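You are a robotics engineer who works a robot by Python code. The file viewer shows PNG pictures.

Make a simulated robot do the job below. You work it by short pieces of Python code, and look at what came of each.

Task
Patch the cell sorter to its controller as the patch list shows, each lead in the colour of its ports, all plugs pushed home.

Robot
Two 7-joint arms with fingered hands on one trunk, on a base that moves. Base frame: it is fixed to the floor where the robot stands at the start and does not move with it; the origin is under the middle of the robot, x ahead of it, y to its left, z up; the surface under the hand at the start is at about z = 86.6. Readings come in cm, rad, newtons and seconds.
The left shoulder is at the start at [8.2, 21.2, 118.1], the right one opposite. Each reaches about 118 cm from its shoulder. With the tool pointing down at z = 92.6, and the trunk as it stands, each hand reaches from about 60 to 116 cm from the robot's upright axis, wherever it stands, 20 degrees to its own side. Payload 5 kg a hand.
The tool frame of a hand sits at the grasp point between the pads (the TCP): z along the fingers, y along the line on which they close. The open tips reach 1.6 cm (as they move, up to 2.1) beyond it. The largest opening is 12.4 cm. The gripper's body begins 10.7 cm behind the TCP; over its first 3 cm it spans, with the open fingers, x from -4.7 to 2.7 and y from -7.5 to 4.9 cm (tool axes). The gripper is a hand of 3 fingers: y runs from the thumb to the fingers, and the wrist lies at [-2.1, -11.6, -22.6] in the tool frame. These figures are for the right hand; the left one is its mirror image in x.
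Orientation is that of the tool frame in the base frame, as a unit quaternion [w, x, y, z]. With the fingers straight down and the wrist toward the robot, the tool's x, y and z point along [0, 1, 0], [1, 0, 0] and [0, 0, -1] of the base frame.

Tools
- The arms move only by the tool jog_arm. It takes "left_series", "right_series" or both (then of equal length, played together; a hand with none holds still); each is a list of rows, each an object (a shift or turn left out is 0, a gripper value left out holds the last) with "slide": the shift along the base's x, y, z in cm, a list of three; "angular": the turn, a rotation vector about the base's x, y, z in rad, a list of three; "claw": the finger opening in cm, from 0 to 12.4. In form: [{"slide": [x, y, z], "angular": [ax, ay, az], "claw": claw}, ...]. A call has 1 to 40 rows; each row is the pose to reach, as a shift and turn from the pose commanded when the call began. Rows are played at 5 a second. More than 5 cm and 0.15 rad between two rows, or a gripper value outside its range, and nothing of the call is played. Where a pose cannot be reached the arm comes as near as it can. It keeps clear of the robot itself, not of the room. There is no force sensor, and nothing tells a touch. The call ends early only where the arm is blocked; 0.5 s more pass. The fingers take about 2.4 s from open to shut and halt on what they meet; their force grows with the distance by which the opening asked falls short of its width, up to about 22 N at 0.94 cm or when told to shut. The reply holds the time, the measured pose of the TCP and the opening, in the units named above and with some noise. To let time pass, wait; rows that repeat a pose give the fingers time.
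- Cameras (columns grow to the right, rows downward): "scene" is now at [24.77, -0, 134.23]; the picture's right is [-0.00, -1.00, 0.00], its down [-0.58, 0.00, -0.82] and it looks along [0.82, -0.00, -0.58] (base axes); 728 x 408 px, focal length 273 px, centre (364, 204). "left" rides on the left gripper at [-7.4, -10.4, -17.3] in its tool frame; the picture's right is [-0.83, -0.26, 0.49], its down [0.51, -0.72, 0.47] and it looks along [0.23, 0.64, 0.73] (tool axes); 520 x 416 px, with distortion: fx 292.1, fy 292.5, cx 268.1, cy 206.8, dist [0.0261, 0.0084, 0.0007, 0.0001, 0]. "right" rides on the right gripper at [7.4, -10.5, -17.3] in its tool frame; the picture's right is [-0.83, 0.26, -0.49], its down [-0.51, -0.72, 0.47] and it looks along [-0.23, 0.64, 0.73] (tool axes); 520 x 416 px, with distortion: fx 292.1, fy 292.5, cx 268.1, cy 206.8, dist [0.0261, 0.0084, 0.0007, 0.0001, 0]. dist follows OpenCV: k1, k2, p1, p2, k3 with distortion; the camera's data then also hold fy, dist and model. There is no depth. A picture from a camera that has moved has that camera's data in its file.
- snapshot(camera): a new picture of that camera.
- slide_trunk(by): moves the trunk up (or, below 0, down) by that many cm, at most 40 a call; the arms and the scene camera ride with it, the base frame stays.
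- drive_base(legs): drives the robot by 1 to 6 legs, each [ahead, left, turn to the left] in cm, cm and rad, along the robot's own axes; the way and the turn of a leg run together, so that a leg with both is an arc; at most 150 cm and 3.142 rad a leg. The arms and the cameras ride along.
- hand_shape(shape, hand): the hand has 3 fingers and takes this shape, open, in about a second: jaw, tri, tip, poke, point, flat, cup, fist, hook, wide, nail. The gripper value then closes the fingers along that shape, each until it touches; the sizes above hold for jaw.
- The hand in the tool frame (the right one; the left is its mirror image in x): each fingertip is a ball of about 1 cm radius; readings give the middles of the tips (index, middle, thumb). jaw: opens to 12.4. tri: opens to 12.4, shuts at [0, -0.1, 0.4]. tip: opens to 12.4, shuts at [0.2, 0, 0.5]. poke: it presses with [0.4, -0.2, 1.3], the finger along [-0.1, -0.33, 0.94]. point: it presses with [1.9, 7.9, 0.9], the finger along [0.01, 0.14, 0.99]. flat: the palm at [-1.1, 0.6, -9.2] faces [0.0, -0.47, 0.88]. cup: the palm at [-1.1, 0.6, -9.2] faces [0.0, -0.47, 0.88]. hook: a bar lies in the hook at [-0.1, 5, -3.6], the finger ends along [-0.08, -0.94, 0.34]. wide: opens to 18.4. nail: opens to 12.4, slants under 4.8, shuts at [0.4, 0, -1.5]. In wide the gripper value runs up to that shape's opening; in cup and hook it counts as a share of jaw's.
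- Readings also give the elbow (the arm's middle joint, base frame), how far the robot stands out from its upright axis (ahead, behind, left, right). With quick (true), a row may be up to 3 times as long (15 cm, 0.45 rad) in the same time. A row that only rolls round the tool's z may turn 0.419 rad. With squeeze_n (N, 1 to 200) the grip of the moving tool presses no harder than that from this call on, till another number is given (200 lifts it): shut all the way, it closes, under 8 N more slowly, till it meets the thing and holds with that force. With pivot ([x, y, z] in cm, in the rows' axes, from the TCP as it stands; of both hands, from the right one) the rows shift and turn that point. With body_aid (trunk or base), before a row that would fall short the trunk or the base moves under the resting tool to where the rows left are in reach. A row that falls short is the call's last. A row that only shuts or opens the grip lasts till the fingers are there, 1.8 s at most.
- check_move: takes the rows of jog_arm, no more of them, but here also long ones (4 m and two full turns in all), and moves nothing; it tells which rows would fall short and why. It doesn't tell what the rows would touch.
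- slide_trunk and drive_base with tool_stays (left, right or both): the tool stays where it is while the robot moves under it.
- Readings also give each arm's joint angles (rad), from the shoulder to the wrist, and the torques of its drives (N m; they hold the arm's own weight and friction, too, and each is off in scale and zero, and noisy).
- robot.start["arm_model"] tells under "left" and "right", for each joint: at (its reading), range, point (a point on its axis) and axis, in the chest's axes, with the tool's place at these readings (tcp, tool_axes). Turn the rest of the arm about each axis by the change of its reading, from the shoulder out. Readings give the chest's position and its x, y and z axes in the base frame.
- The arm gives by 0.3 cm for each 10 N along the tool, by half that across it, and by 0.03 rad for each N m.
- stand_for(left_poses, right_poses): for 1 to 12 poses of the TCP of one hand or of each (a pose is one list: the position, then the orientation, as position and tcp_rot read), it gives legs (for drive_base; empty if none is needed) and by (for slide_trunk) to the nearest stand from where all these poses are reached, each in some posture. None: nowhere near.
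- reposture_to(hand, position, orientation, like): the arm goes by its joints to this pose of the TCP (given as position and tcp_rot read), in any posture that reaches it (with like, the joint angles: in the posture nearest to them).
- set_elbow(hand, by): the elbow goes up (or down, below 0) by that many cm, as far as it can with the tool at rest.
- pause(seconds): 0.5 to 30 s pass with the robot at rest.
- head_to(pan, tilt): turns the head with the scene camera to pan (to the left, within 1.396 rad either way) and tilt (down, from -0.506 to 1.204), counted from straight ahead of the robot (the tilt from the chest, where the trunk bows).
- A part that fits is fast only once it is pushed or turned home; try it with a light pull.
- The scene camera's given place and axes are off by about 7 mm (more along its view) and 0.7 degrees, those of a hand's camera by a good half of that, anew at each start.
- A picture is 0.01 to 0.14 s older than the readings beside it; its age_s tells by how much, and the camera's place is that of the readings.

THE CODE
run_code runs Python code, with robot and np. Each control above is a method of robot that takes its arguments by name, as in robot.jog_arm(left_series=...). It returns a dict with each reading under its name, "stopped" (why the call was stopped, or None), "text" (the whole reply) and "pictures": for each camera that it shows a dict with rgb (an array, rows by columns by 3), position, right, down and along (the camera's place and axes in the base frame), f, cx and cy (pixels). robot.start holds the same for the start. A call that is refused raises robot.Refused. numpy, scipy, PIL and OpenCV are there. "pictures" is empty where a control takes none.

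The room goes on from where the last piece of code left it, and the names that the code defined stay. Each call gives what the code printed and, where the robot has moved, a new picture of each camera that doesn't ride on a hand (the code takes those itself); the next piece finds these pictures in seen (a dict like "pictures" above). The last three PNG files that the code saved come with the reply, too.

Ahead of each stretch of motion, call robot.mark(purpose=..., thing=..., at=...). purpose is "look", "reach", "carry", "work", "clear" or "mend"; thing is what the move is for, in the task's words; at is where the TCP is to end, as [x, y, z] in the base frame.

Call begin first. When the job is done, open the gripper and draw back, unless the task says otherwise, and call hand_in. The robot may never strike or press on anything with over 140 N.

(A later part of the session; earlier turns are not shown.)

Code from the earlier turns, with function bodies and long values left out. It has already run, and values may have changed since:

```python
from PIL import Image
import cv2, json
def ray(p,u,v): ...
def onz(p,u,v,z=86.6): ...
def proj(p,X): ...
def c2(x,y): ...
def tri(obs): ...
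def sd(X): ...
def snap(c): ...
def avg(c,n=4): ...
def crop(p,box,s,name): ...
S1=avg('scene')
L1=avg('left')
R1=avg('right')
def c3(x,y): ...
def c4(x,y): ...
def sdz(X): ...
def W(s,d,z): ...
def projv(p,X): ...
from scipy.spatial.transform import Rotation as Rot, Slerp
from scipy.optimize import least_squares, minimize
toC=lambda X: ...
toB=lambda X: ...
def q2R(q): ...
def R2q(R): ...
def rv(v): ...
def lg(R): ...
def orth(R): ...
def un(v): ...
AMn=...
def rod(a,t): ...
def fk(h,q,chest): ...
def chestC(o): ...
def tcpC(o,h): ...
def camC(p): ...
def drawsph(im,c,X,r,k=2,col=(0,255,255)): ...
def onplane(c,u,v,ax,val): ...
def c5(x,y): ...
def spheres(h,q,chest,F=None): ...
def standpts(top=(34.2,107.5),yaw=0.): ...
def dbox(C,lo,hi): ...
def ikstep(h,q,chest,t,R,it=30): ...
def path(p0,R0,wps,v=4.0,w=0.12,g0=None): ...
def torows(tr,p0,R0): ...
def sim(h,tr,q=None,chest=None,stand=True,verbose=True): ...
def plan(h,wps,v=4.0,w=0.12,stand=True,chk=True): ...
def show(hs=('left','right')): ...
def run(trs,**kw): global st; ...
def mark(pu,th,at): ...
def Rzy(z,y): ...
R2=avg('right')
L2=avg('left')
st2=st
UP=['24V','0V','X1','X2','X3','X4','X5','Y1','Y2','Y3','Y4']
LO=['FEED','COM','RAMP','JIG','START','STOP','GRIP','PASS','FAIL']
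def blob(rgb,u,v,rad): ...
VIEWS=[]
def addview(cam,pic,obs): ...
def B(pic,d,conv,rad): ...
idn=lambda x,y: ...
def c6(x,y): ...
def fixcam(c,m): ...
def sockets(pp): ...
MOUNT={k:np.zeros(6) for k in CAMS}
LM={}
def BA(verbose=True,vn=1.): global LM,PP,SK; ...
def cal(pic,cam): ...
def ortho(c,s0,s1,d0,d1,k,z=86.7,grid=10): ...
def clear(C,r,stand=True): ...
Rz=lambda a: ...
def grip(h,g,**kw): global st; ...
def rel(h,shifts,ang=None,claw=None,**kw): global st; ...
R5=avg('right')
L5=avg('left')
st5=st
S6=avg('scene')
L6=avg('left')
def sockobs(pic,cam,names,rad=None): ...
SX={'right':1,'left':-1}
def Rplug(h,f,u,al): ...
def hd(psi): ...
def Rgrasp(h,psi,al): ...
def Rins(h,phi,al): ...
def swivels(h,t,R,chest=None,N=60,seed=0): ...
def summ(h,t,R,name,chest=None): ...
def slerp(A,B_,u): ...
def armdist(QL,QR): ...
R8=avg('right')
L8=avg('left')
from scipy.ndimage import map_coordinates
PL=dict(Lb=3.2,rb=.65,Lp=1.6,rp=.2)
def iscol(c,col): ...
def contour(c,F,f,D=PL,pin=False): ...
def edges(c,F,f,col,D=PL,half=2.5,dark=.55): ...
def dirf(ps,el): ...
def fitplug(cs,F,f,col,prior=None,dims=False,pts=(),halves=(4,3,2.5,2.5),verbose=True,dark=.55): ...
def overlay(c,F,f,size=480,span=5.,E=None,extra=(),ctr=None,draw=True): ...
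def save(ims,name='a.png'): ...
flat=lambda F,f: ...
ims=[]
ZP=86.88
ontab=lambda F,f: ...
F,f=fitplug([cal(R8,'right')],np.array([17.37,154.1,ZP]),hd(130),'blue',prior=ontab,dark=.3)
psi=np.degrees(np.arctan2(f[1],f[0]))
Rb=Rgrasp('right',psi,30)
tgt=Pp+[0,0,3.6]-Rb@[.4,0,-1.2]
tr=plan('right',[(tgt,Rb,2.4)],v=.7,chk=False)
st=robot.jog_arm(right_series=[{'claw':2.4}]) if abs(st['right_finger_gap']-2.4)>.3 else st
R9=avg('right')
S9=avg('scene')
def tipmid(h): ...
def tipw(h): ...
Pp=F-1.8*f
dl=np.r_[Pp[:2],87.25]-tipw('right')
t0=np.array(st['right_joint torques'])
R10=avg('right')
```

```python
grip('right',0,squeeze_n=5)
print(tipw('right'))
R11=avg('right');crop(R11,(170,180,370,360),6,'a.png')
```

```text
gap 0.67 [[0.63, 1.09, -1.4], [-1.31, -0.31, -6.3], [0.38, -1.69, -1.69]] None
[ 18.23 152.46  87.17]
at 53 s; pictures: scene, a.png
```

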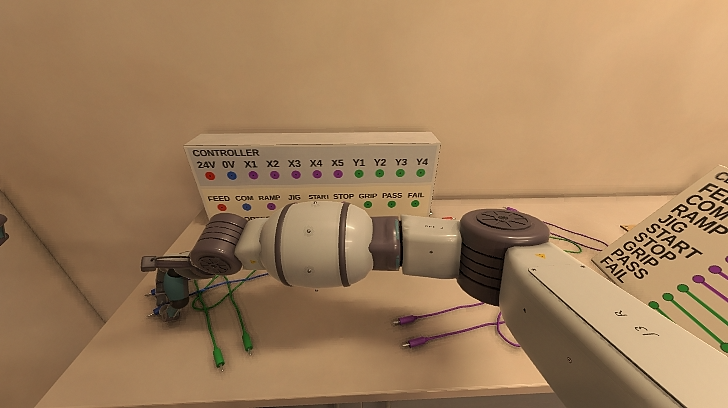

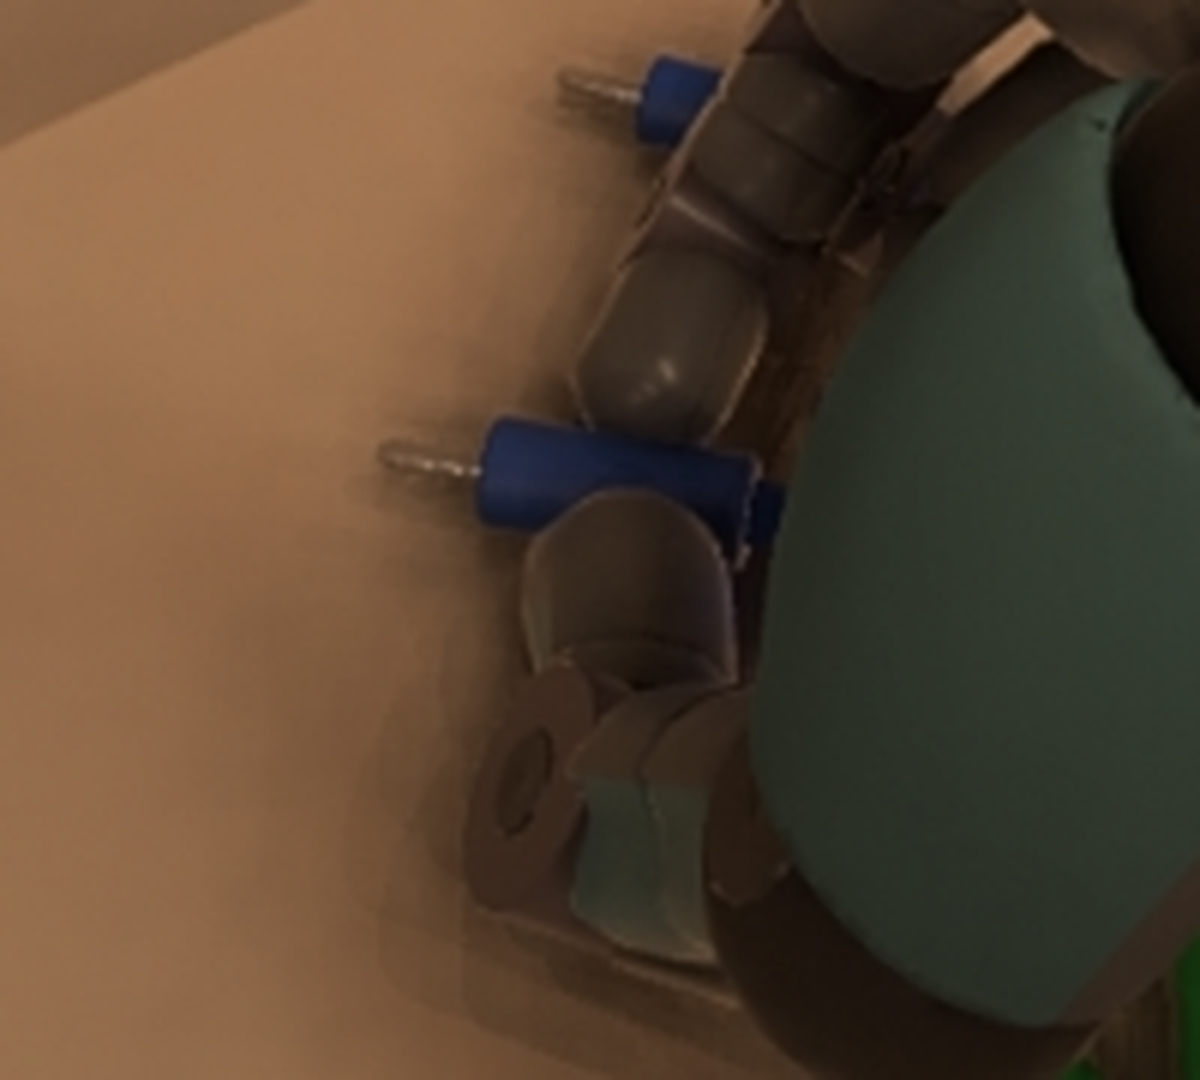

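```python
def toolcam(pic,h):
    """calibrated camera of hand h expressed in that hand's tool frame"""
    sx=SX[h];c=dict(pic);c['position']=TC[h][0];c['right'],c['down'],c['along']=TC[h][1].T;return fixcam(c,MOUNT[h])
TC={}
for h,lst in(('right',[(R2,st2),(R5,st5),(R11,st)]),('left',[(L2,st2),(L5,st5),(L8,st)])):
    Ps=[];Rs=[]
    for pic,s_ in lst:
        c=camC(pic);p_,R_=tcpC(s_,h);Ps.append((c['position']-p_)@R_);Rs.append(R_.T@np.stack([c['right'],c['down'],c['along']],1))
    TC[h]=(np.mean(Ps,0),orth(np.mean(Rs,0)));print(h,np.array(Ps),[lg(r_@TC[h][1].T)*57.3 for r_ in Rs])
F,f=fitplug([cal(R11,'right')],F,f,'blue',prior=ontab,dark=.45);i1=overlay(cal(R11,'right'),F,f,E=fitplug.E[0],span=3.5)
p_,R_=tcpC(st,'right');print('in tool',(F-p_)@R_,f@R_,'pinch',(F-1.8*f-p_)@R_)
mark('carry','blue lead, first plug to COM',SK['COM'])
rel('right',[[0,0,.8],[0,0,1.6],[0,0,2.4],[0,0,3.2]]);print(st['right_fingertips'])
R12=avg('right')
grip('right',0,squeeze_n=20)
R13=avg('right')
Ft,ft=(F-p_)@R_,f@R_
save([i1,overlay(toolcam(R12,'right'),Ft,ft,span=3.5),overlay(toolcam(R13,'right'),Ft,ft,span=3.5)])
```

```text
right [[  7.36 -10.49 -17.34]
 [  7.38 -10.37 -17.39]
 [  7.34 -10.5  -17.27]] [array([ 0.03, -0.17, -0.1 ]), array([0.03, 0.07, 0.01]), array([-0.06,  0.1 ,  0.09])]
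left [[ -7.32 -10.6  -17.36]
 [ -7.17 -10.58 -17.5 ]
 [ -7.44 -10.59 -17.33]] [array([ 0.04, -0.02,  0.05]), array([ 0.01, -0.  ,  0.05]), array([-0.05,  0.02, -0.1 ])]
F [ 17.32 154.1   86.88] psi 115.7 el 0.0 sd [2.4  1.81 0.02] [15.29  0.57] n [4] off [0.] rms 0.22 
in tool [ 1.96 -0.01 -0.36] [0.85 0.21 0.49] pinch [ 0.44 -0.39 -1.25]
moved [ 0.12 -0.    3.32] asked [0.  0.  3.2] rot [ 0.11  0.   -0.02] gap 0.57  
[[0.63, 1.09, -1.4], [-1.32, -0.24, -6.61], [0.29, -1.75, -1.56]]
gap 0.55 [[0.63, 1.09, -1.4], [-1.34, -0.42, -6.83], [0.31, -1.68, -1.72]] None
at 55 s; pictures: scene, a.png
```

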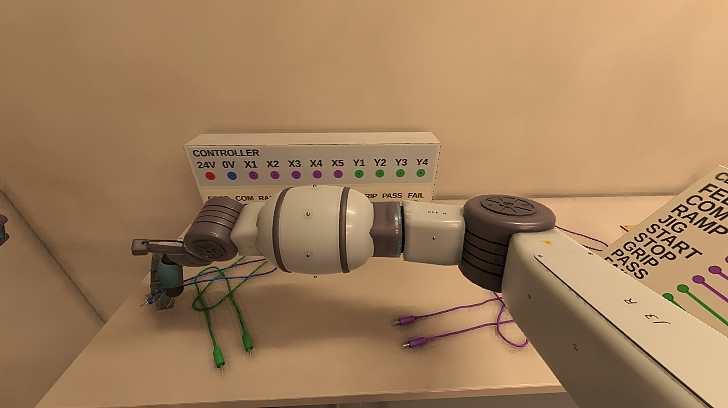

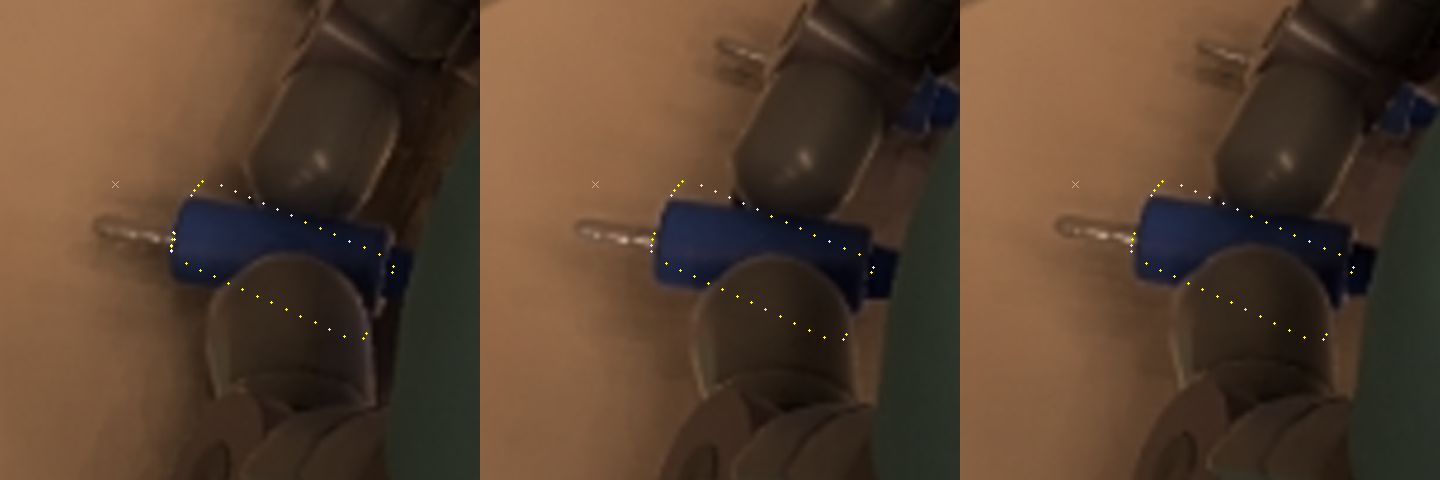

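```python
def campose(pic): c=camC(pic);return c['position'],orth(np.stack([c['right'],c['down'],c['along']],1))
def toolpose(pic,h):
    pc,Rc=campose(pic);R=Rc@TC[h][1].T;return pc-R@TC[h][0],R
TC['right']=(np.array([7.37,-10.46,-17.33]),TC['right'][1]);TC['left']=(np.array([-7.37,-10.46,-17.33]),np.diag([-1,1,1])@TC['right'][1]@np.diag([-1,1,1]))
for a,b in((R8,R9),(R9,R10),(R10,R11),(R11,R12),(R12,R13)):
    pa,Ra=toolpose(a,'right');pb,Rb_=toolpose(b,'right');print(pb,pb-pa,lg(Rb_@Ra.T)*57.3)
print(tcpC(st,'right')[0],tgt,toolpose(L8,'left')[0],tcpC(st,'left')[0],lg(toolpose(L8,'left')[1]@tcpC(st,'left')[1].T)*57.3)
print([snap('right')['position'] for _ in range(3)])
def fingers(h,pose=None,tips=None):
    T=np.array(st[h+'_fingertips'] if tips is None else tips);C=[];r=[]
    for k in(0,.7,1.4,2.1,2.8):
        C+=[T[0]+k*np.array([0,.72,-.69]),T[2]+k*np.array([0,-.85,-.53])];r+=[.9+.08*k,1.05+.08*k]
    C=np.array(C)
    if pose is not None:C=C@pose[1].T+pose[0]
    return C,np.array(r)
def edges(c,F,f,col,D=PL,half=2.5,dark=None):
    Pt,In,kind=contour(c,F,f,D);uv=projv(c,Pt);ax=projv(c,F)-projv(c,F-f*D['Lb']);ax=un(ax);nr=np.array([-ax[1],ax[0]])
    d=uv-projv(c,In);N=np.where((kind==0)[:,None],np.sign(d@nr)[:,None]*nr,np.sign(d@ax)[:,None]*ax)
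    ok=np.ones(len(uv),bool)
    if 'occ' in c:
        C,r=c['occ'];V=Pt-c['position'];L=np.linalg.norm(V,axis=1);V/=L[:,None];Q=C-c['position'];tc=V@Q.T
        dd=np.sqrt(np.maximum((Q*Q).sum(1)[None]-tc**2,0));ok=~((dd<r[None]+.12)&(tc<L[:,None]+.1)).any(1)
    t=np.linspace(-half,half,21);S=uv[:,None]+t[None,:,None]*N[:,None]
    pr=np.stack([map_coordinates(c['rgb'][...,k].astype(float),[S[...,1],S[...,0]],order=1,mode='nearest') for k in range(3)],-1)
    out=[]
    for i in np.where(ok)[0]:
        ci=pr[i,:3].mean(0);co=pr[i,-3:].mean(0)
        if not iscol(ci,col) or iscol(co,col) or co[0]<1.05*co[1]:continue
        b=un(co);g=ci-(ci@b)*b;a=np.clip((pr[i]@g)/(ci@g),-.2,1.2);g2=ci-co;a2=((pr[i]-co)@g2)/(g2@g2);a=(a+a2)/2
        j=np.where((a[:-1]>=.5)&(a[1:]<.5))[0]
        if len(j)!=1:continue
        j=j[0];tt=t[j]+(a[j]-.5)/(a[j]-a[j+1])*(t[1]-t[0]);out.append((i,uv[i]+tt*N[i],N[i]))
    return out
c=cal(R11,'right');pose=toolpose(R11,'right');c['occ']=fingers('right',pose,[[0.63,1.09,-1.4],[0,0,0],[0.38,-1.69,-1.69]])
F,f=fitplug([c],np.array([17.3,154.05,ZP]),hd(130),'blue',prior=ontab);i1=overlay(c,F,f,E=fitplug.E[0],span=3.5)
Ft,ft=(F-pose[0])@pose[1],f@pose[1];print('in tool',Ft,ft,Ft-1.8*ft)
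c=toolcam(R13,'right');c['occ']=fingers('right');y0=(Ft-1.8*ft)[1];f0=ft.copy()
Ft,ft=fitplug([c],Ft,ft,'blue',prior=lambda F,f:[((F-1.8*f)[1]-y0)/.05,(f[1]-f0[1])/.03]);print('in tool',Ft,ft,Ft-1.8*ft)
save([i1,overlay(c,Ft,ft,E=fitplug.E[0],span=3.5)])
```

```text
[ 18.37 152.63  89.12] [-3.    3.03 -6.11] [ 0.08  0.19 -2.28]
[ 18.24 152.91  85.53] [-0.13  0.28 -3.59] [0.04 0.02 0.01]
[ 18.22 152.91  85.52] [-0.01 -0.   -0.01] [-0.03 -0.   -0.01]
[ 18.36 152.96  88.74] [0.14 0.05 3.22] [-0.08 -0.05  0.04]
[ 18.38 152.97  88.74] [0.01 0.01 0.  ] [0.01 0.   0.01]
[ 18.4  152.92  88.9 ] [ 18.34 152.83  89.24] [ 16.8  180.21 103.08] [ 16.9  180.13 103.03] [-0.07 -0.08  0.1 ]
[array([170.91,  52.47, 107.43]), array([170.91,  52.47, 107.43]), array([170.91,  52.47, 107.43])]
F [ 17.01 153.96  86.88] psi 131.4 el -0.1 sd [0.01 0.02 0.02] [0.58 0.56] n [24] off [-0.05] rms 0.62 
in tool [ 2.04 -0.32 -0.39] [ 0.86 -0.07  0.5 ] [ 0.49 -0.2  -1.3 ]
F [ 1.98 -0.32 -0.3 ] psi -4.4 el 32.6 sd [0.05 0.07 0.1 ] [1.72 2.56] n [22] off [-0.14] rms 0.32 
in tool [ 1.98 -0.32 -0.3 ] [ 0.84 -0.07  0.54] [ 0.46 -0.2  -1.27]
at 55 s; pictures: a.png
```

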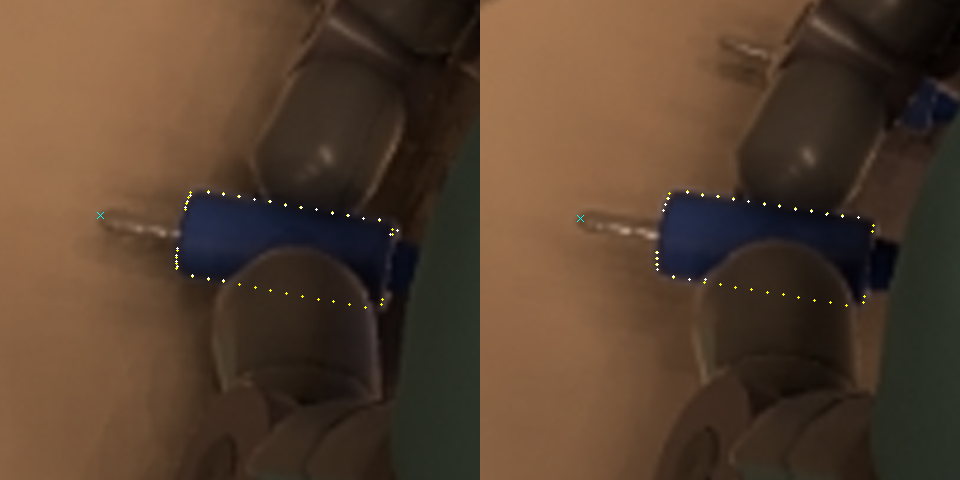

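```python
def plugframe(h,ft):
    u=np.array([SX[h]*.5,0,-.866]);ft=un(ft);u=un(u-ft*(u@ft));return np.stack([ft,np.cross(u,ft),u],1)
def inspose(h,Ft,ft,sock,gap,phi,fw=(1,0,0)):
    """tool pose that puts the pin tip `gap` cm before the socket"""
    fw=un(fw);u=np.array([0,-SX[h]*np.sin(np.radians(phi)),np.cos(np.radians(phi))]);u=un(u-fw*(u@fw))
    R=np.stack([fw,np.cross(u,fw),u],1)@plugframe(h,ft).T
    return np.array(sock)-fw*(gap+PL['Lp'])-R@Ft,R
def selfcam(h,q,chest):
    t,R,P,A=fk(h,q,chest);c=t+R@(np.array([7.4,-10.7,-18.3])*[SX[h],1,1])
    C=np.array([P[3]+(P[5]-P[3])*u for u in(.4,.58,.78)]);return (np.linalg.norm(C-c,axis=1)-[7.5,8,5.5]).min()-2.4
def blocked(a,b,C,r):
    v=b-a;L=np.linalg.norm(v);v=v/L;Q=C-a;t=np.clip(Q@v,0,L);return (np.linalg.norm(Q-t[:,None]*v,axis=1)-r).min()
def obs_search(h,targets,other,N=500,dist=(32,44),az=(25,65),el=(15,40),seed=0,top=5,q0=None,chest=None,bias=0.):
    rs=np.random.RandomState(seed);ch=chest or chestC(st);q0=np.array(st[h+'_joint angles'] if q0 is None else q0);p0,R0=fk(h,q0,ch)[:2];lo,hi=AMn[h]['rng'].T;out=[]
    T=np.mean(targets,0);sx=SX[h];tc=toolcam(dict(f=292.1,fy=292.5,cx=268.1,cy=206.8,dist=[.0261,.0084,.0007,.0001,0]),h)
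    for _ in range(N):
        a=np.radians(rs.uniform(*az));e_=np.radians(rs.uniform(*el));D=rs.uniform(*dist)
        v=np.array([np.cos(e_)*np.cos(a),sx*np.cos(e_)*np.sin(a),-np.sin(e_)]);pc=T-D*v
        uu=268-sx*rs.uniform(20,170);vv=rs.uniform(70,260);vt=ray(tc,uu,vv)[1]
        R=rv(v*rs.uniform(-np.pi,np.pi))@Rot.align_vectors([v],[vt])[0].as_matrix();p_=pc-R@TC[h][0]
        ang=np.linalg.norm(lg(R@R0.T))
        if ang>2.2 or p_[2]<92 or p_[0]>40:continue
        uv=projv(tc,(np.array(targets)-p_)@R);w=(268-uv[:,0])*sx
        if not(np.isfinite(uv).all() and (w<225).all() and (uv[:,1]>22).all() and (uv[:,1]<390).all() and ((w>45)|((uv[:,1]<95)&(w>-200))).all()):continue
        q=q0
        for u in np.linspace(.2,1,5):q,er=ikstep(h,q,ch,p0+(p_-p0)*u,slerp(R0,R,u),12)
        if er>1e-3:continue
        C,r=spheres(h,q,ch);cl=min(v_.min() for v_ in clear(C,r).values());m=np.minimum(q-lo,hi-q).min();sc=selfcam(h,q,ch)
        C=np.vstack([C,p_+R@[0,0,-2]]);r=np.r_[r,5]
        ad=min((np.linalg.norm(C[:,None]-Co[None],axis=2)-r[:,None]-ro[None]).min() for Co,ro in other)
        vis=min(blocked(pc,t_,Co,ro) for t_,(Co,ro) in zip(targets,other*len(targets)))
        if cl<3 or m<.2 or sc<2 or ad<4 or vis<.5:continue
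        out.append((np.linalg.norm(p_-p0)/25+ang+D/15-min(m,.5)-bias*np.degrees(a)/30,p_,R,q,dict(az=round(np.degrees(a)),el=round(np.degrees(e_)),D=round(D),cl=round(cl,1),m=round(m,2),sc=round(sc,1),ad=round(ad,1),vis=round(vis,1),ang=round(ang,2),uv=uv.round().tolist())))
    out.sort(key=lambda x:x[0])
    for o_ in out[:top]:print('%.2f'%o_[0],o_[1],o_[3],o_[4])
    return out
print('left cam vs forearm now',selfcam('left',st['left_joint angles'],chestC(st)))
p_,R_=tcpC(st,'right');pi_,Ri=inspose('right',Ft,ft,SK['COM'],1.5,55)
wps=[(p_+[2,-1,5],slerp(R_,Ri,.1)),([30,147,97],slerp(R_,Ri,.7)),(pi_-[3,0,-.5],Ri),(pi_,Ri)]
trR=plan('right',wps,v=2.5,w=.11);QR=sim('right',trR+path(pi_,Ri,[(pi_+[2.9,0,0],Ri)]))[0]
print([round(selfcam('right',q,chestC(st)),1) for q in QR[::4]])
ob=obs_search('left',[SK['COM']-[1,0,0]],[spheres('right',QR[-1],chestC(st))],N=4000)
```

```text
left cam vs forearm now -5.413464379078674
right rows 24 err 0.000 lim 0.28 q [ 1.76 -0.12 -1.16  1.15 -2.36  1.45 -0.03] elbow [  7.63 100.45 103.2 ] {'table': (4.9, 23, 13), 'panel': (4.9, 23, 15)}
  check: every row is in reach
right fingertips at the last pose, as now bent (base frame): [[186.8, 25.1, 91.5], [182.8, 27.8, 95.0], [187.9, 26.1, 93.8]]
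right rows 25 err 0.000 lim 0.24 q [ 1.79 -0.16 -1.15  1.03 -2.34  1.4  -0.09] elbow [  7.76 101.99 104.51] {'table': (4.9, 23, 13), 'panel': (2.0, 24, 15), 'wall': (13.7, 24, 15)}
[np.float64(11.0), np.float64(12.0), np.float64(12.1), np.float64(11.3), np.float64(9.8), np.float64(8.4), np.float64(9.0)]
3.61 [ 37.53 162.19  96.42] [ 1.28  1.12 -0.47  1.7   1.12 -1.15 -0.28] {'az': 28, 'el': 31, 'D': 34, 'cl': np.float64(7.5), 'm': np.float64(0.82), 'sc': np.float64(4.3), 'ad': np.float64(13.5), 'vis': np.float64(5.0), 'ang': np.float64(0.75), 'uv': [[321.0, 81.0]]}
3.68 [ 38.49 162.49  97.59] [ 1.23  1.11 -0.36  1.57  1.48 -1.06 -0.64] {'az': 37, 'el': 28, 'D': 37, 'cl': np.float64(8.5), 'm': np.float64(0.94), 'sc': np.float64(2.6), 'ad': np.float64(14.4), 'vis': np.float64(5.9), 'ang': np.float64(0.58), 'uv': [[323.0, 130.0]]}
3.69 [ 38.13 160.88  95.75] [ 1.25  1.1  -0.42  1.59  1.38 -1.07 -0.32] {'az': 33, 'el': 31, 'D': 34, 'cl': np.float64(7.2), 'm': np.float64(0.92), 'sc': np.float64(4.3), 'ad': np.float64(13.1), 'vis': np.float64(5.4), 'ang': np.float64(0.71), 'uv': [[331.0, 123.0]]}
3.72 [ 37.01 161.09  95.15] [ 1.26  1.12 -0.47  1.68  1.17 -1.13 -0.03] {'az': 28, 'el': 33, 'D': 33, 'cl': np.float64(7.4), 'm': np.float64(0.84), 'sc': np.float64(5.8), 'ad': np.float64(12.7), 'vis': np.float64(4.8), 'ang': np.float64(0.88), 'uv': [[347.0, 95.0]]}
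3.73 [ 39.9  159.6   96.62] [ 1.16  1.12 -0.38  1.65  1.37 -0.87 -0.42] {'az': 31, 'el': 26, 'D': 33, 'cl': np.float64(6.9), 'm': np.float64(0.86), 'sc': np.float64(4.8), 'ad': np.float64(11.5), 'vis': np.float64(5.6), 'ang': np.float64(0.74), 'uv': [[343.0, 147.0]]}
at 55 s; pictures: scene
```

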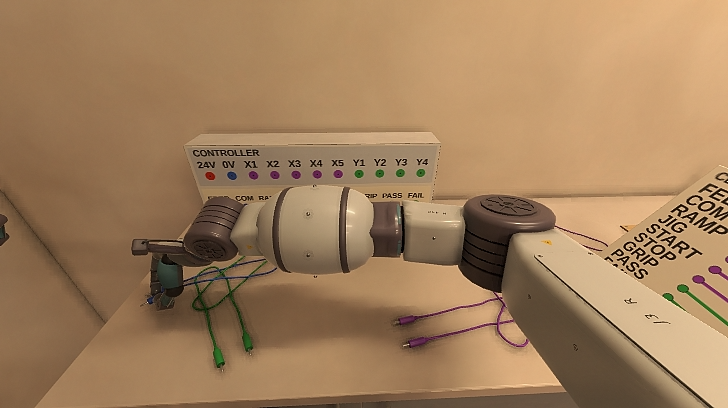

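```python
ob=obs_search('left',[SK['COM']-[1,0,0]],[spheres('right',QR[-1],chestC(st))],N=5000,az=(45,68),el=(12,32),dist=(30,40),bias=.5)
```

```text
3.01 [ 39.18 167.83  95.  ] [ 1.32  1.06 -0.39  1.34  1.53 -1.2  -0.5 ] {'az': 48, 'el': 29, 'D': 38, 'cl': np.float64(11.3), 'm': np.float64(0.81), 'sc': np.float64(2.5), 'ad': np.float64(20.0), 'vis': np.float64(6.1), 'ang': np.float64(0.72), 'uv': [[373.0, 86.0]]}
3.12 [ 39.86 163.55  92.5 ] [ 1.22  1.04 -0.35  1.34  1.68 -1.07 -0.45] {'az': 47, 'el': 25, 'D': 35, 'cl': np.float64(9.4), 'm': np.float64(0.94), 'sc': np.float64(3.4), 'ad': np.float64(16.7), 'vis': np.float64(6.1), 'ang': np.float64(0.84), 'uv': [[366.0, 128.0]]}
3.20 [ 37.83 162.83  95.38] [ 1.22  1.06 -0.33  1.36  1.76 -1.14 -0.47] {'az': 46, 'el': 28, 'D': 38, 'cl': np.float64(10.1), 'm': np.float64(0.86), 'sc': np.float64(2.9), 'ad': np.float64(15.8), 'vis': np.float64(6.1), 'ang': np.float64(0.8), 'uv': [[340.0, 157.0]]}
3.22 [ 32.84 165.18  92.31] [ 1.35  1.05 -0.46  1.22  1.69 -1.48 -0.14] {'az': 52, 'el': 31, 'D': 38, 'cl': np.float64(11.2), 'm': np.float64(0.53), 'sc': np.float64(3.8), 'ad': np.float64(19.7), 'vis': np.float64(6.1), 'ang': np.float64(1.06), 'uv': [[345.0, 76.0]]}
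3.28 [ 36.84 168.41  92.25] [ 1.28  1.11 -0.43  1.32  1.55 -1.21 -0.07] {'az': 51, 'el': 30, 'D': 37, 'cl': np.float64(13.5), 'm': np.float64(0.8), 'sc': np.float64(5.2), 'ad': np.float64(21.8), 'vis': np.float64(6.1), 'ang': np.float64(1.12), 'uv': [[437.0, 87.0]]}
at 55 s; pictures: none, as the robot has not moved
```

```python
_,po,Ro,qo,_=ob[1]
trL=plan('left',[((tcpC(st,'left')[0]+po)/2+[0,2,1],slerp(tcpC(st,'left')[1],Ro,.5)),(po,Ro)],v=1.6,w=.06)
print(armdist(sim('left',trL,verbose=False)[0],sim('right',trR,verbose=False)[0]))
mark('carry','blue lead, first plug to COM',pi_)
run({'right':trR,'left':trL});print(st['right_fingertips'])
R14=avg('right');L14=avg('left');S14=avg('scene')
save([cv2.resize(x['rgb'],None,fx=1.5,fy=1.5,interpolation=cv2.INTER_CUBIC) for x in(L14,R14)],'a.png')
pose=toolpose(R14,'right');Fw,fw=pose[0]+pose[1]@Ft,pose[1]@ft;print(Fw+fw*PL['Lp']-SK['COM'],fw)
save([overlay(cal(x,k),Fw,fw,span=4,extra=[SK['COM']],ctr=Fw) for x,k in((L14,'left'),(R14,'right'),(S14,'scene'))],'b.png')
```

```text
left rows 20 err 0.000 lim 0.31 q [ 1.21  1.03 -0.34  1.34  1.67 -1.07 -0.45] elbow [-15.63 174.98 100.11] {'table': (12.6, 19, 14), 'panel': (9.4, 19, 13)}
  check: every row is in reach
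left fingertips at the last pose, as now bent (base frame): [[201.7, 35.4, 93.2], [204.0, 35.5, 92.7], [201.5, 42.1, 91.1]]
(np.float64(19.9), 23, (np.int64(13), np.int64(14)))
right miss [-0.05  0.09 -0.18] rot [0.12 0.37 0.11]
left miss [ 0.09 -0.07  0.06] rot [0.02 0.08 0.19]
right p [ 43.45 145.06  91.48] z [ 0.53  0.67 -0.51] x [ 0.84 -0.47  0.26] gap 0.26 q [ 1.89 -0.08 -1.36  1.15 -2.16  1.34  0.06] elb [  8.76  98.83 108.34]
left p [ 39.96 163.48  92.56] z [ 0.14 -0.34 -0.93] x [ 0.47  0.85 -0.24] gap 4.93 q [ 1.21  1.03 -0.34  1.34  1.66 -1.08 -0.45] elb [-15.67 174.88 100.15]
[[1.03, 1.03, -1.36], [-1.25, -0.31, -7.23], [0.36, -1.53, -1.54]]
[-1.56 -0.02 -0.24] [ 1.    0.   -0.01]
at 61 s; pictures: scene, a.png, b.png
```

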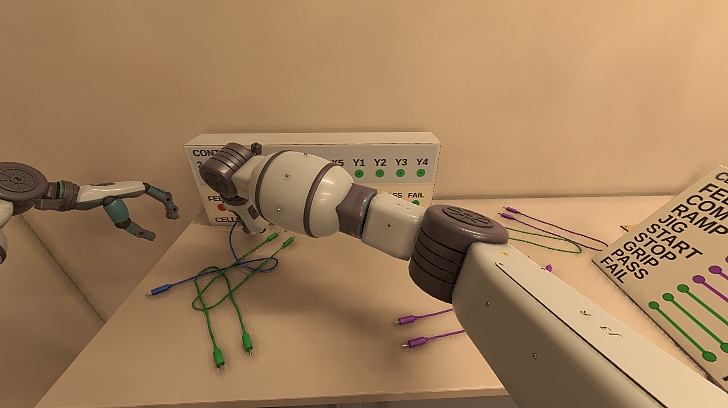

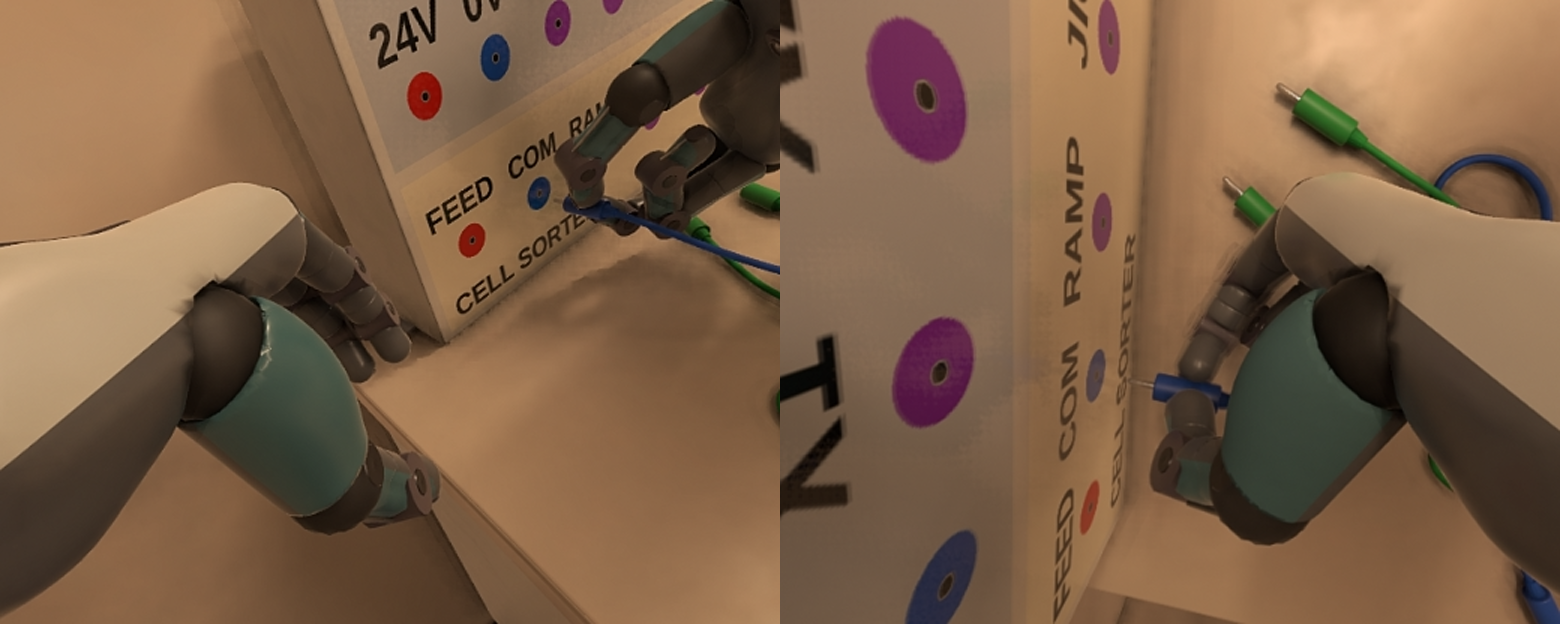

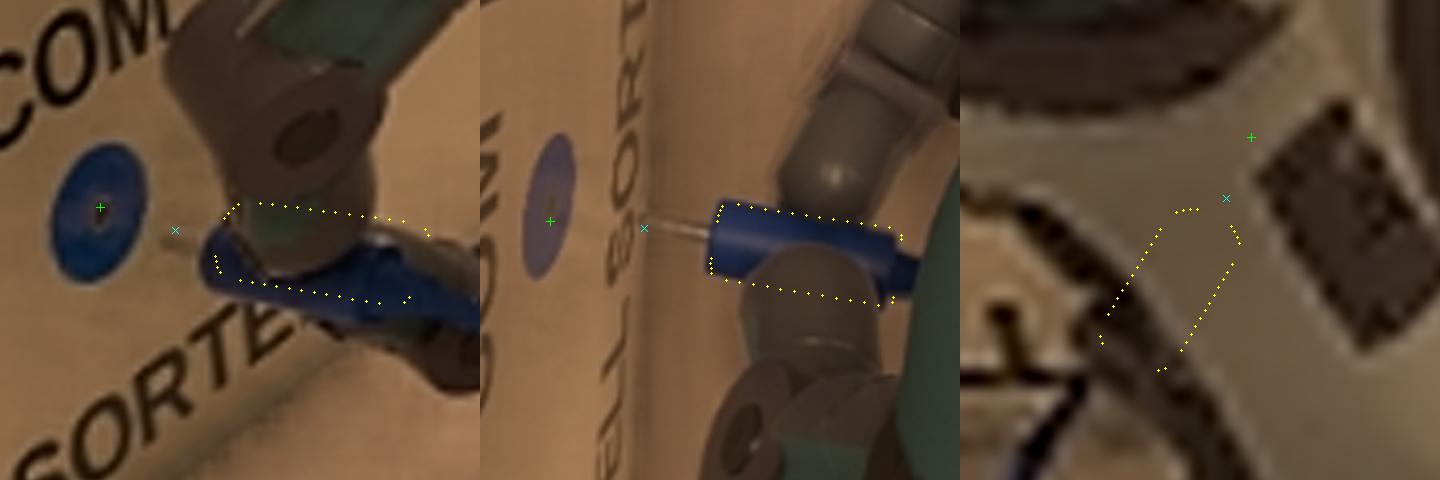

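```python
def discfit(c,k,R_=1.9,n=61):
    """centre of socket k in the picture, from the disc rectified onto the panel"""
    g=np.linspace(-R_,R_,n);A,B_=np.meshgrid(g,g);ctr=SK[k].copy()
    for _ in range(3):
        X=ctr+A[...,None]*[0,1,0]+B_[...,None]*[0,0,1];uv=projv(c,X)
        if not np.isfinite(uv).all():return None
        H,W_=c['rgb'].shape[:2];rr=np.hypot(A,B_);m=rr<1.55
        if uv[m].min()<1 or uv[m][:,0].max()>W_-2 or uv[m][:,1].max()>H-2:return None
        P=np.stack([map_coordinates(c['rgb'][...,j].astype(float),[uv[...,1],uv[...,0]],order=1,mode='nearest') for j in range(3)],-1)
        bg=np.median(P[(rr>1.5)&(rr<1.8)],0);fg=np.median(P[(rr>.5)&(rr<.9)],0);b=un(bg);gd=fg-(fg@b)*b
        if np.linalg.norm(gd)<8:return None
        a=np.clip(((P@gd)/(gd@gd)-.25)/.5,0,1)*(rr<1.8);a[rr<.75]=1
        ctr=ctr+np.array([0,(a*A).sum(),(a*B_).sum()])/a.sum()
    area=a.sum()*(g[1]-g[0])**2;cxx=(a*A*A).sum()/a.sum();cyy=(a*B_*B_).sum()/a.sum();cxy=(a*A*B_).sum()/a.sum()
    return projv(c,ctr),np.sqrt(area/np.pi),np.hypot(cxx-cyy,2*cxy)/(cxx+cyy),ctr-SK[k]
for pic,k in((L14,'left'),(R14,'right'),(S6,'scene')):
    c=cal(pic,k)
    for s_ in UP+LO:
        r_=discfit(c,s_)
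        if r_:print(k,s_,r_[0],'r %.2f ecc %.3f'%r_[1:3],r_[3][1:])
crop(L14,(330,80,470,180),9,'a.png');crop(R14,(195,210,335,310),9,'b.png')
```

```text
left 24V [282.89  63.88] r 1.21 ecc 0.000 [ 0.01 -0.15]
left 0V [329.66  38.09] r 1.20 ecc 0.009 [ 0.03 -0.14]
left FEED [314.29 159.9 ] r 1.21 ecc 0.021 [ 0.01 -0.1 ]
left COM [358.77 128.72] r 1.21 ecc 0.018 [ 0.08 -0.11]
right X1 [105.22 247.12] r 1.21 ecc 0.010 [-0.33 -0.02]
right FEED [206.29 337.24] r 1.22 ecc 0.024 [-0.38  0.1 ]
right COM [210.42 249.61] r 1.23 ecc 0.080 [-0.31  0.04]
right RAMP [214.59 147.85] r 1.20 ecc 0.011 [-0.26  0.03]
scene 0V [231.49 175.01] r 1.23 ecc 0.068 [-0.04 -0.01]
scene X1 [252.96 174.71] r 1.20 ecc 0.015 [-0.   -0.01]
scene X2 [274.37 174.44] r 1.20 ecc 0.019 [ 0.01 -0.02]
scene X3 [295.66 174.11] r 1.21 ecc 0.019 [ 0.02 -0.02]
scene X4 [316.75 173.69] r 1.21 ecc 0.010 [0.03 0.02]
scene X5 [337.69 173.49] r 1.21 ecc 0.031 [ 0.06 -0.01]
scene Y1 [358.63 173.18] r 1.20 ecc 0.003 [ 0.04 -0.  ]
scene Y2 [379.31 172.76] r 1.20 ecc 0.022 [0.05 0.03]
scene Y3 [399.92 172.52] r 1.21 ecc 0.017 [0.04 0.02]
scene Y4 [420.39 172.29] r 1.21 ecc 0.008 [ 0.03 -0.  ]
scene FEED [221.49 207.71] r 1.10 ecc 0.311 [ 0.03 -0.25]
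scene COM [246.32 206.46] r 1.15 ecc 0.090 [-0.01  0.  ]
scene RAMP [270.92 206.  ] r 1.19 ecc 0.037 [ 0.01 -0.  ]
scene JIG [295.38 205.49] r 1.19 ecc 0.026 [0.02 0.01]
scene START [319.64 205.02] r 1.19 ecc 0.017 [0.03 0.01]
scene STOP [343.7  204.57] r 1.20 ecc 0.004 [0.04 0.  ]
scene GRIP [367.52 204.06] r 1.19 ecc 0.007 [0.07 0.02]
scene PASS [391.36 203.65] r 1.20 ecc 0.009 [ 0.03 -0.  ]
scene FAIL [414.84 203.09] r 1.20 ecc 0.013 [0.05 0.03]
at 61 s; pictures: a.png, b.png
```

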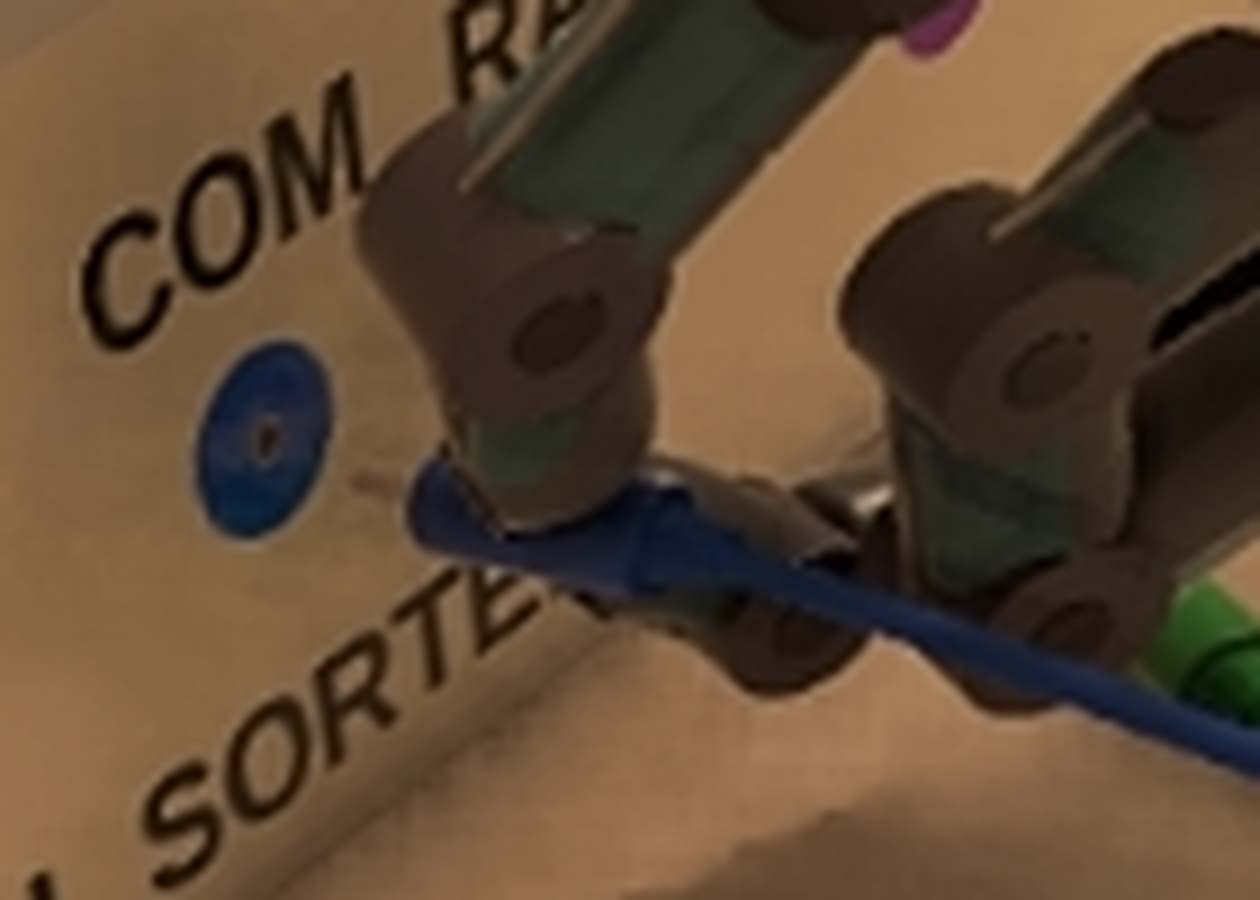

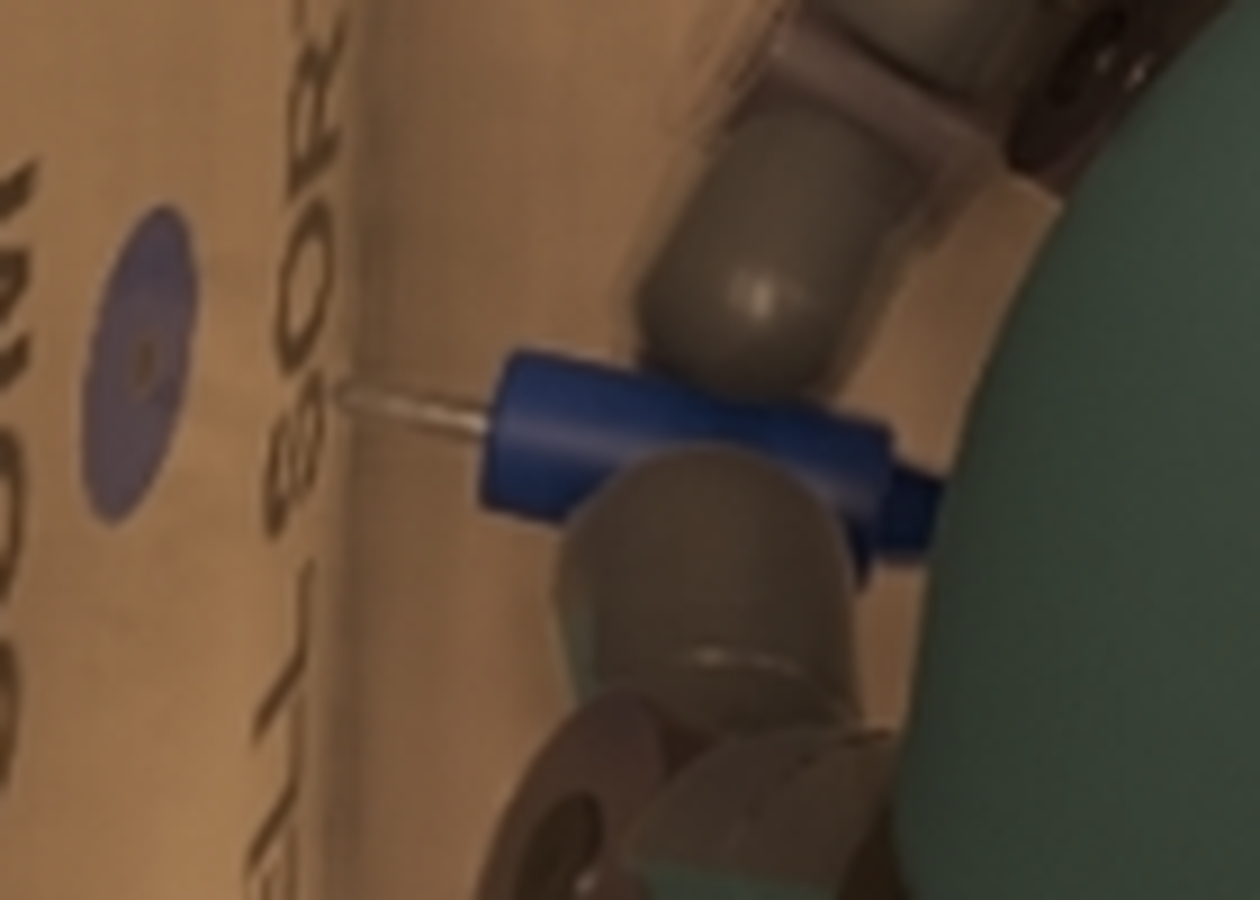

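```python
def findsock(c,names=None):
    ob={}
    for s_ in names or UP+LO:
        if s_ in FILLED:continue
        r_=discfit(c,s_)
        if r_ and abs(r_[1]-1.205)<.035 and r_[2]<.035 and np.linalg.norm(r_[3])<.9:ob[s_]=r_[0]
    return ob
FILLED=set()
def refine(pic,cam,extra=None,verbose=True):
    c=cal(pic,cam);ob=findsock(c);ob.update(extra or {})
    if not ob:
        print(cam,'no sockets');return c
    X=np.array([SK[k] for k in ob]);U=np.array(list(ob.values()));sg=np.maximum(.12,.012*c['f']/np.linalg.norm(X-c['position'],axis=1))[:,None]
    fr=lambda m:np.r_[((projv(fixcam(c,m),X)-U)/sg).ravel(),m/np.array([.12]*3+[.003]*3)]
    s=least_squares(fr,np.zeros(6));c2_=fixcam(c,s.x)
    if verbose:print(cam,list(ob),'shift',c2_['position']-c['position'],s.x[3:]*57.3,'res %.2f'%np.abs(projv(c2_,X)-U).max())
    c2_['ob']=ob;return c2_
for pic,k in((L14,'left'),(R14,'right')): addview(k,pic,findsock(cal(pic,k)));VIEWS[-1]['loose']=2
addview('right',R8,{'24V':discfit(cal(R8,'right'),'24V')[0]} if discfit(cal(R8,'right'),'24V') else {});VIEWS[:]=[V for V in VIEWS if V['obs']]
for V in VIEWS:V['loose']=2
BA()
cL,cR=refine(L14,'left'),refine(R14,'right')
def camtool(c,h):
    """tool pose that belongs to a refined camera"""
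    t=toolcam(c,h);Rt=np.stack([t['right'],t['down'],t['along']],1);R=np.stack([c['right'],c['down'],c['along']],1)@Rt.T;return c['position']-R@t['position'],R
pose=camtool(cR,'right');cL['occ']=cR['occ']=fingers('right',pose)
tipL=np.array([330+356/9-.5,80+476/9-.5]);tipR=np.array([195+336/9-.5,210+393/9-.5])
X,rs=tri([(cL,*tipL),(cR,*tipR)]);print('tip',X-SK['COM'],rs)
Fw,fw=fitplug([cL,cR],X-[1.3,0,0],[1,0,0],'blue');print('tip',Fw+fw*PL['Lp']-SK['COM'])
Ft2,ft2=(Fw-pose[0])@pose[1],fw@pose[1];print(Ft2,ft2,Ft2-1.8*ft2,'before',Ft,ft)
save([overlay(c,Fw,fw,span=3,extra=[SK['COM']],ctr=Fw,E=E,size=600) for c,E in zip((cL,cR),fitplug.E)])
```

```text
cost 25.464857342536337 360
scene [ 0.01  0.5  -0.26] [-0.16  0.66 -0.09] +- [0.19 0.22 0.22] [0.14 0.13 0.1 ]
left [ 0.11 -0.26 -0.04] [-0.08  0.17 -0.29] +- [0.12 0.12 0.18] [0.13 0.12 0.11]
right [0.05 0.1  0.02] [ 0.09 -0.1   0.02] +- [0.08 0.08 0.16] [0.1  0.1  0.13]
PP [47.816, 122.885, 0.002, 102.558, 92.551, 5.695, 7.0, -0.006] [0.08 0.06 0.   0.14 0.14 0.01 0.02 0.01]
scene rms 0.29 [-0.01  0.   -0.  ] [-0.   -0.03  0.03] {}
scene rms 0.26 [ 0.    0.02 -0.01] [ 0.01 -0.01 -0.  ] {}
left rms 0.13 [ 0.   -0.    0.02] [ 0.   -0.02  0.03] {}
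left rms 0.18 [-0.   -0.01  0.03] [-0.02 -0.   -0.04] {}
right rms 0.30 [ 0.02 -0.   -0.01] [0.   0.04 0.01] {}
right rms 0.21 [ 0.02 -0.02  0.04] [-0.1  -0.02  0.09] {}
scene rms 0.32 [-0.02 -0.02  0.05] [-0.    0.05 -0.06] {}
scene rms 0.05 [ 0.02  0.01 -0.04] [-0.02  0.04  0.03] {}
right rms 0.07 [-0.02  0.    0.02] [ 0.04 -0.05 -0.05] {}
left rms 0.04 [0.04 0.01 0.01] [-0.07  0.05 -0.05] {}
left rms 0.09 [-0.03 -0.02 -0.07] [ 0.06  0.02 -0.02] {}
right rms 0.03 [-0.01  0.02 -0.05] [ 0.09 -0.   -0.04] {}
left ['24V', '0V', 'FEED', 'COM'] shift [-0.03  0.05  0.07] [ 0.06  0.05 -0.01] res 0.12
right ['X1', 'FEED', 'RAMP'] shift [-0.01  0.01  0.05] [ 0.1  -0.   -0.04] res 0.06
tip [-1.5   0.11 -0.2 ] [np.float64(0.1), np.float64(0.2)]
F [ 44.95 144.09  92.26] psi -4.0 el 0.2 sd [0.01 0.02 0.03] [0.5  0.73] n [19, 24] off [-0.07  0.01] rms 0.89 
tip [-1.5   0.12 -0.29]
[ 1.89 -0.27 -0.15] [ 0.87 -0.03  0.48] [ 0.31 -0.22 -1.02] before [ 1.98 -0.32 -0.3 ] [ 0.84 -0.07  0.54]
at 61 s; pictures: a.png
```

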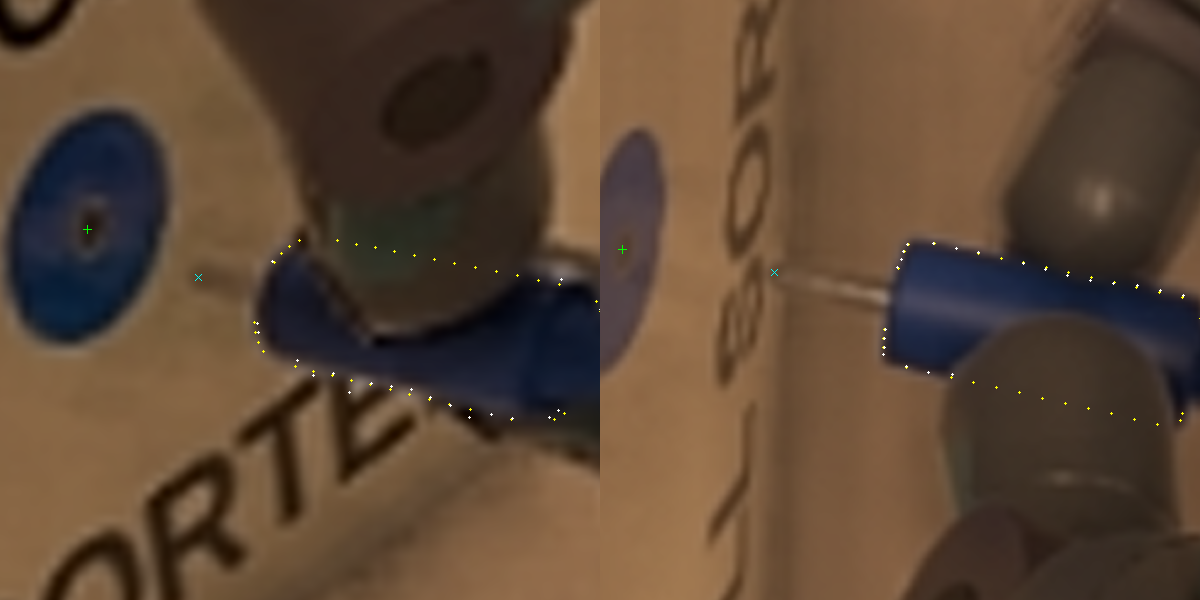

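```python
def relpivot(h,piv,shift,rot,n,**kw):
    p0=tcpC(st,h)[0];us=np.arange(1,n+1)/n;rot=np.array(rot,float)
    rel(h,[np.array(shift)*u+(rv(rot*u)-np.eye(3))@(p0-piv) for u in us],ang=[rot*u for u in us],**kw)
def measure(h,col,sock,Ft,ft,obs=None,name='a.png',pts=None,span=3,prior=None,draw=True):
    global M_
    obs=[{'right':'left','left':'right'}[h]] if obs is None else obs
    cs=[refine(avg(k,3),k,verbose=False) for k in[h]+obs];pose=camtool(cs[0],h)
    for c in cs:c['occ']=fingers(h,pose)
    F0,f0=pose[0]+pose[1]@Ft,pose[1]@ft
    pr_=prior or (lambda F,f:np.r_[(F-F0)/.3,(f-f0)/.08])
    Fw,fw=fitplug(cs,F0,f0,col,prior=pr_,halves=(3.5,3,2.5,2.5))
    tip=Fw+fw*PL['Lp'];Ft2,ft2=(Fw-pose[0])@pose[1],fw@pose[1]
    print('socks',[len(c.get('ob',[])) for c in cs],'TIP',tip-SK[sock],'in tool',Ft2,ft2,'off tips',Ft2-1.8*ft2-tipmid(h),'gap',st[h+'_finger_gap'])
    save([overlay(c,Fw,fw,span=span,extra=[SK[sock]],ctr=Fw-fw*.3,E=E,size=480,draw=draw) for c,E in zip(cs,fitplug.E)],name)
    M_=dict(cs=cs,pose=pose,Fw=Fw,fw=fw,tip=tip,Ft=Ft2,ft=ft2);return Ft2,ft2
mark('work','blue plug into COM',tcpC(st,'right')[0]+[2.8,0,0])
relpivot('right',X,[1.15,-.11,.24],[0,0,np.radians(4)],3)
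Ft,ft=measure('right','blue','COM',Ft2,ft2);print(st['right_fingertips'])
```

```text
moved [ 1.13 -0.31  0.25] asked [ 1.08 -0.31  0.24] rot [-0.2  -0.15  3.9 ] gap 0.35  
F [ 46.1  143.94  92.6 ] psi -0.7 el 1.2 sd [0.01 0.02 0.03] [0.47 0.73] n [24, 17] off [ 0.04 -0.07] rms 0.91 
socks [3, 3] TIP [-0.35  0.05  0.08] in tool [ 1.91 -0.32 -0.2 ] [ 0.88 -0.04  0.47] off tips [-0.28  0.07  0.46] gap 0.35
[[0.68, 0.99, -1.41], [-1.25, -0.31, -7.23], [0.52, -1.63, -1.6]]
at 62 s; pictures: scene, a.png
```

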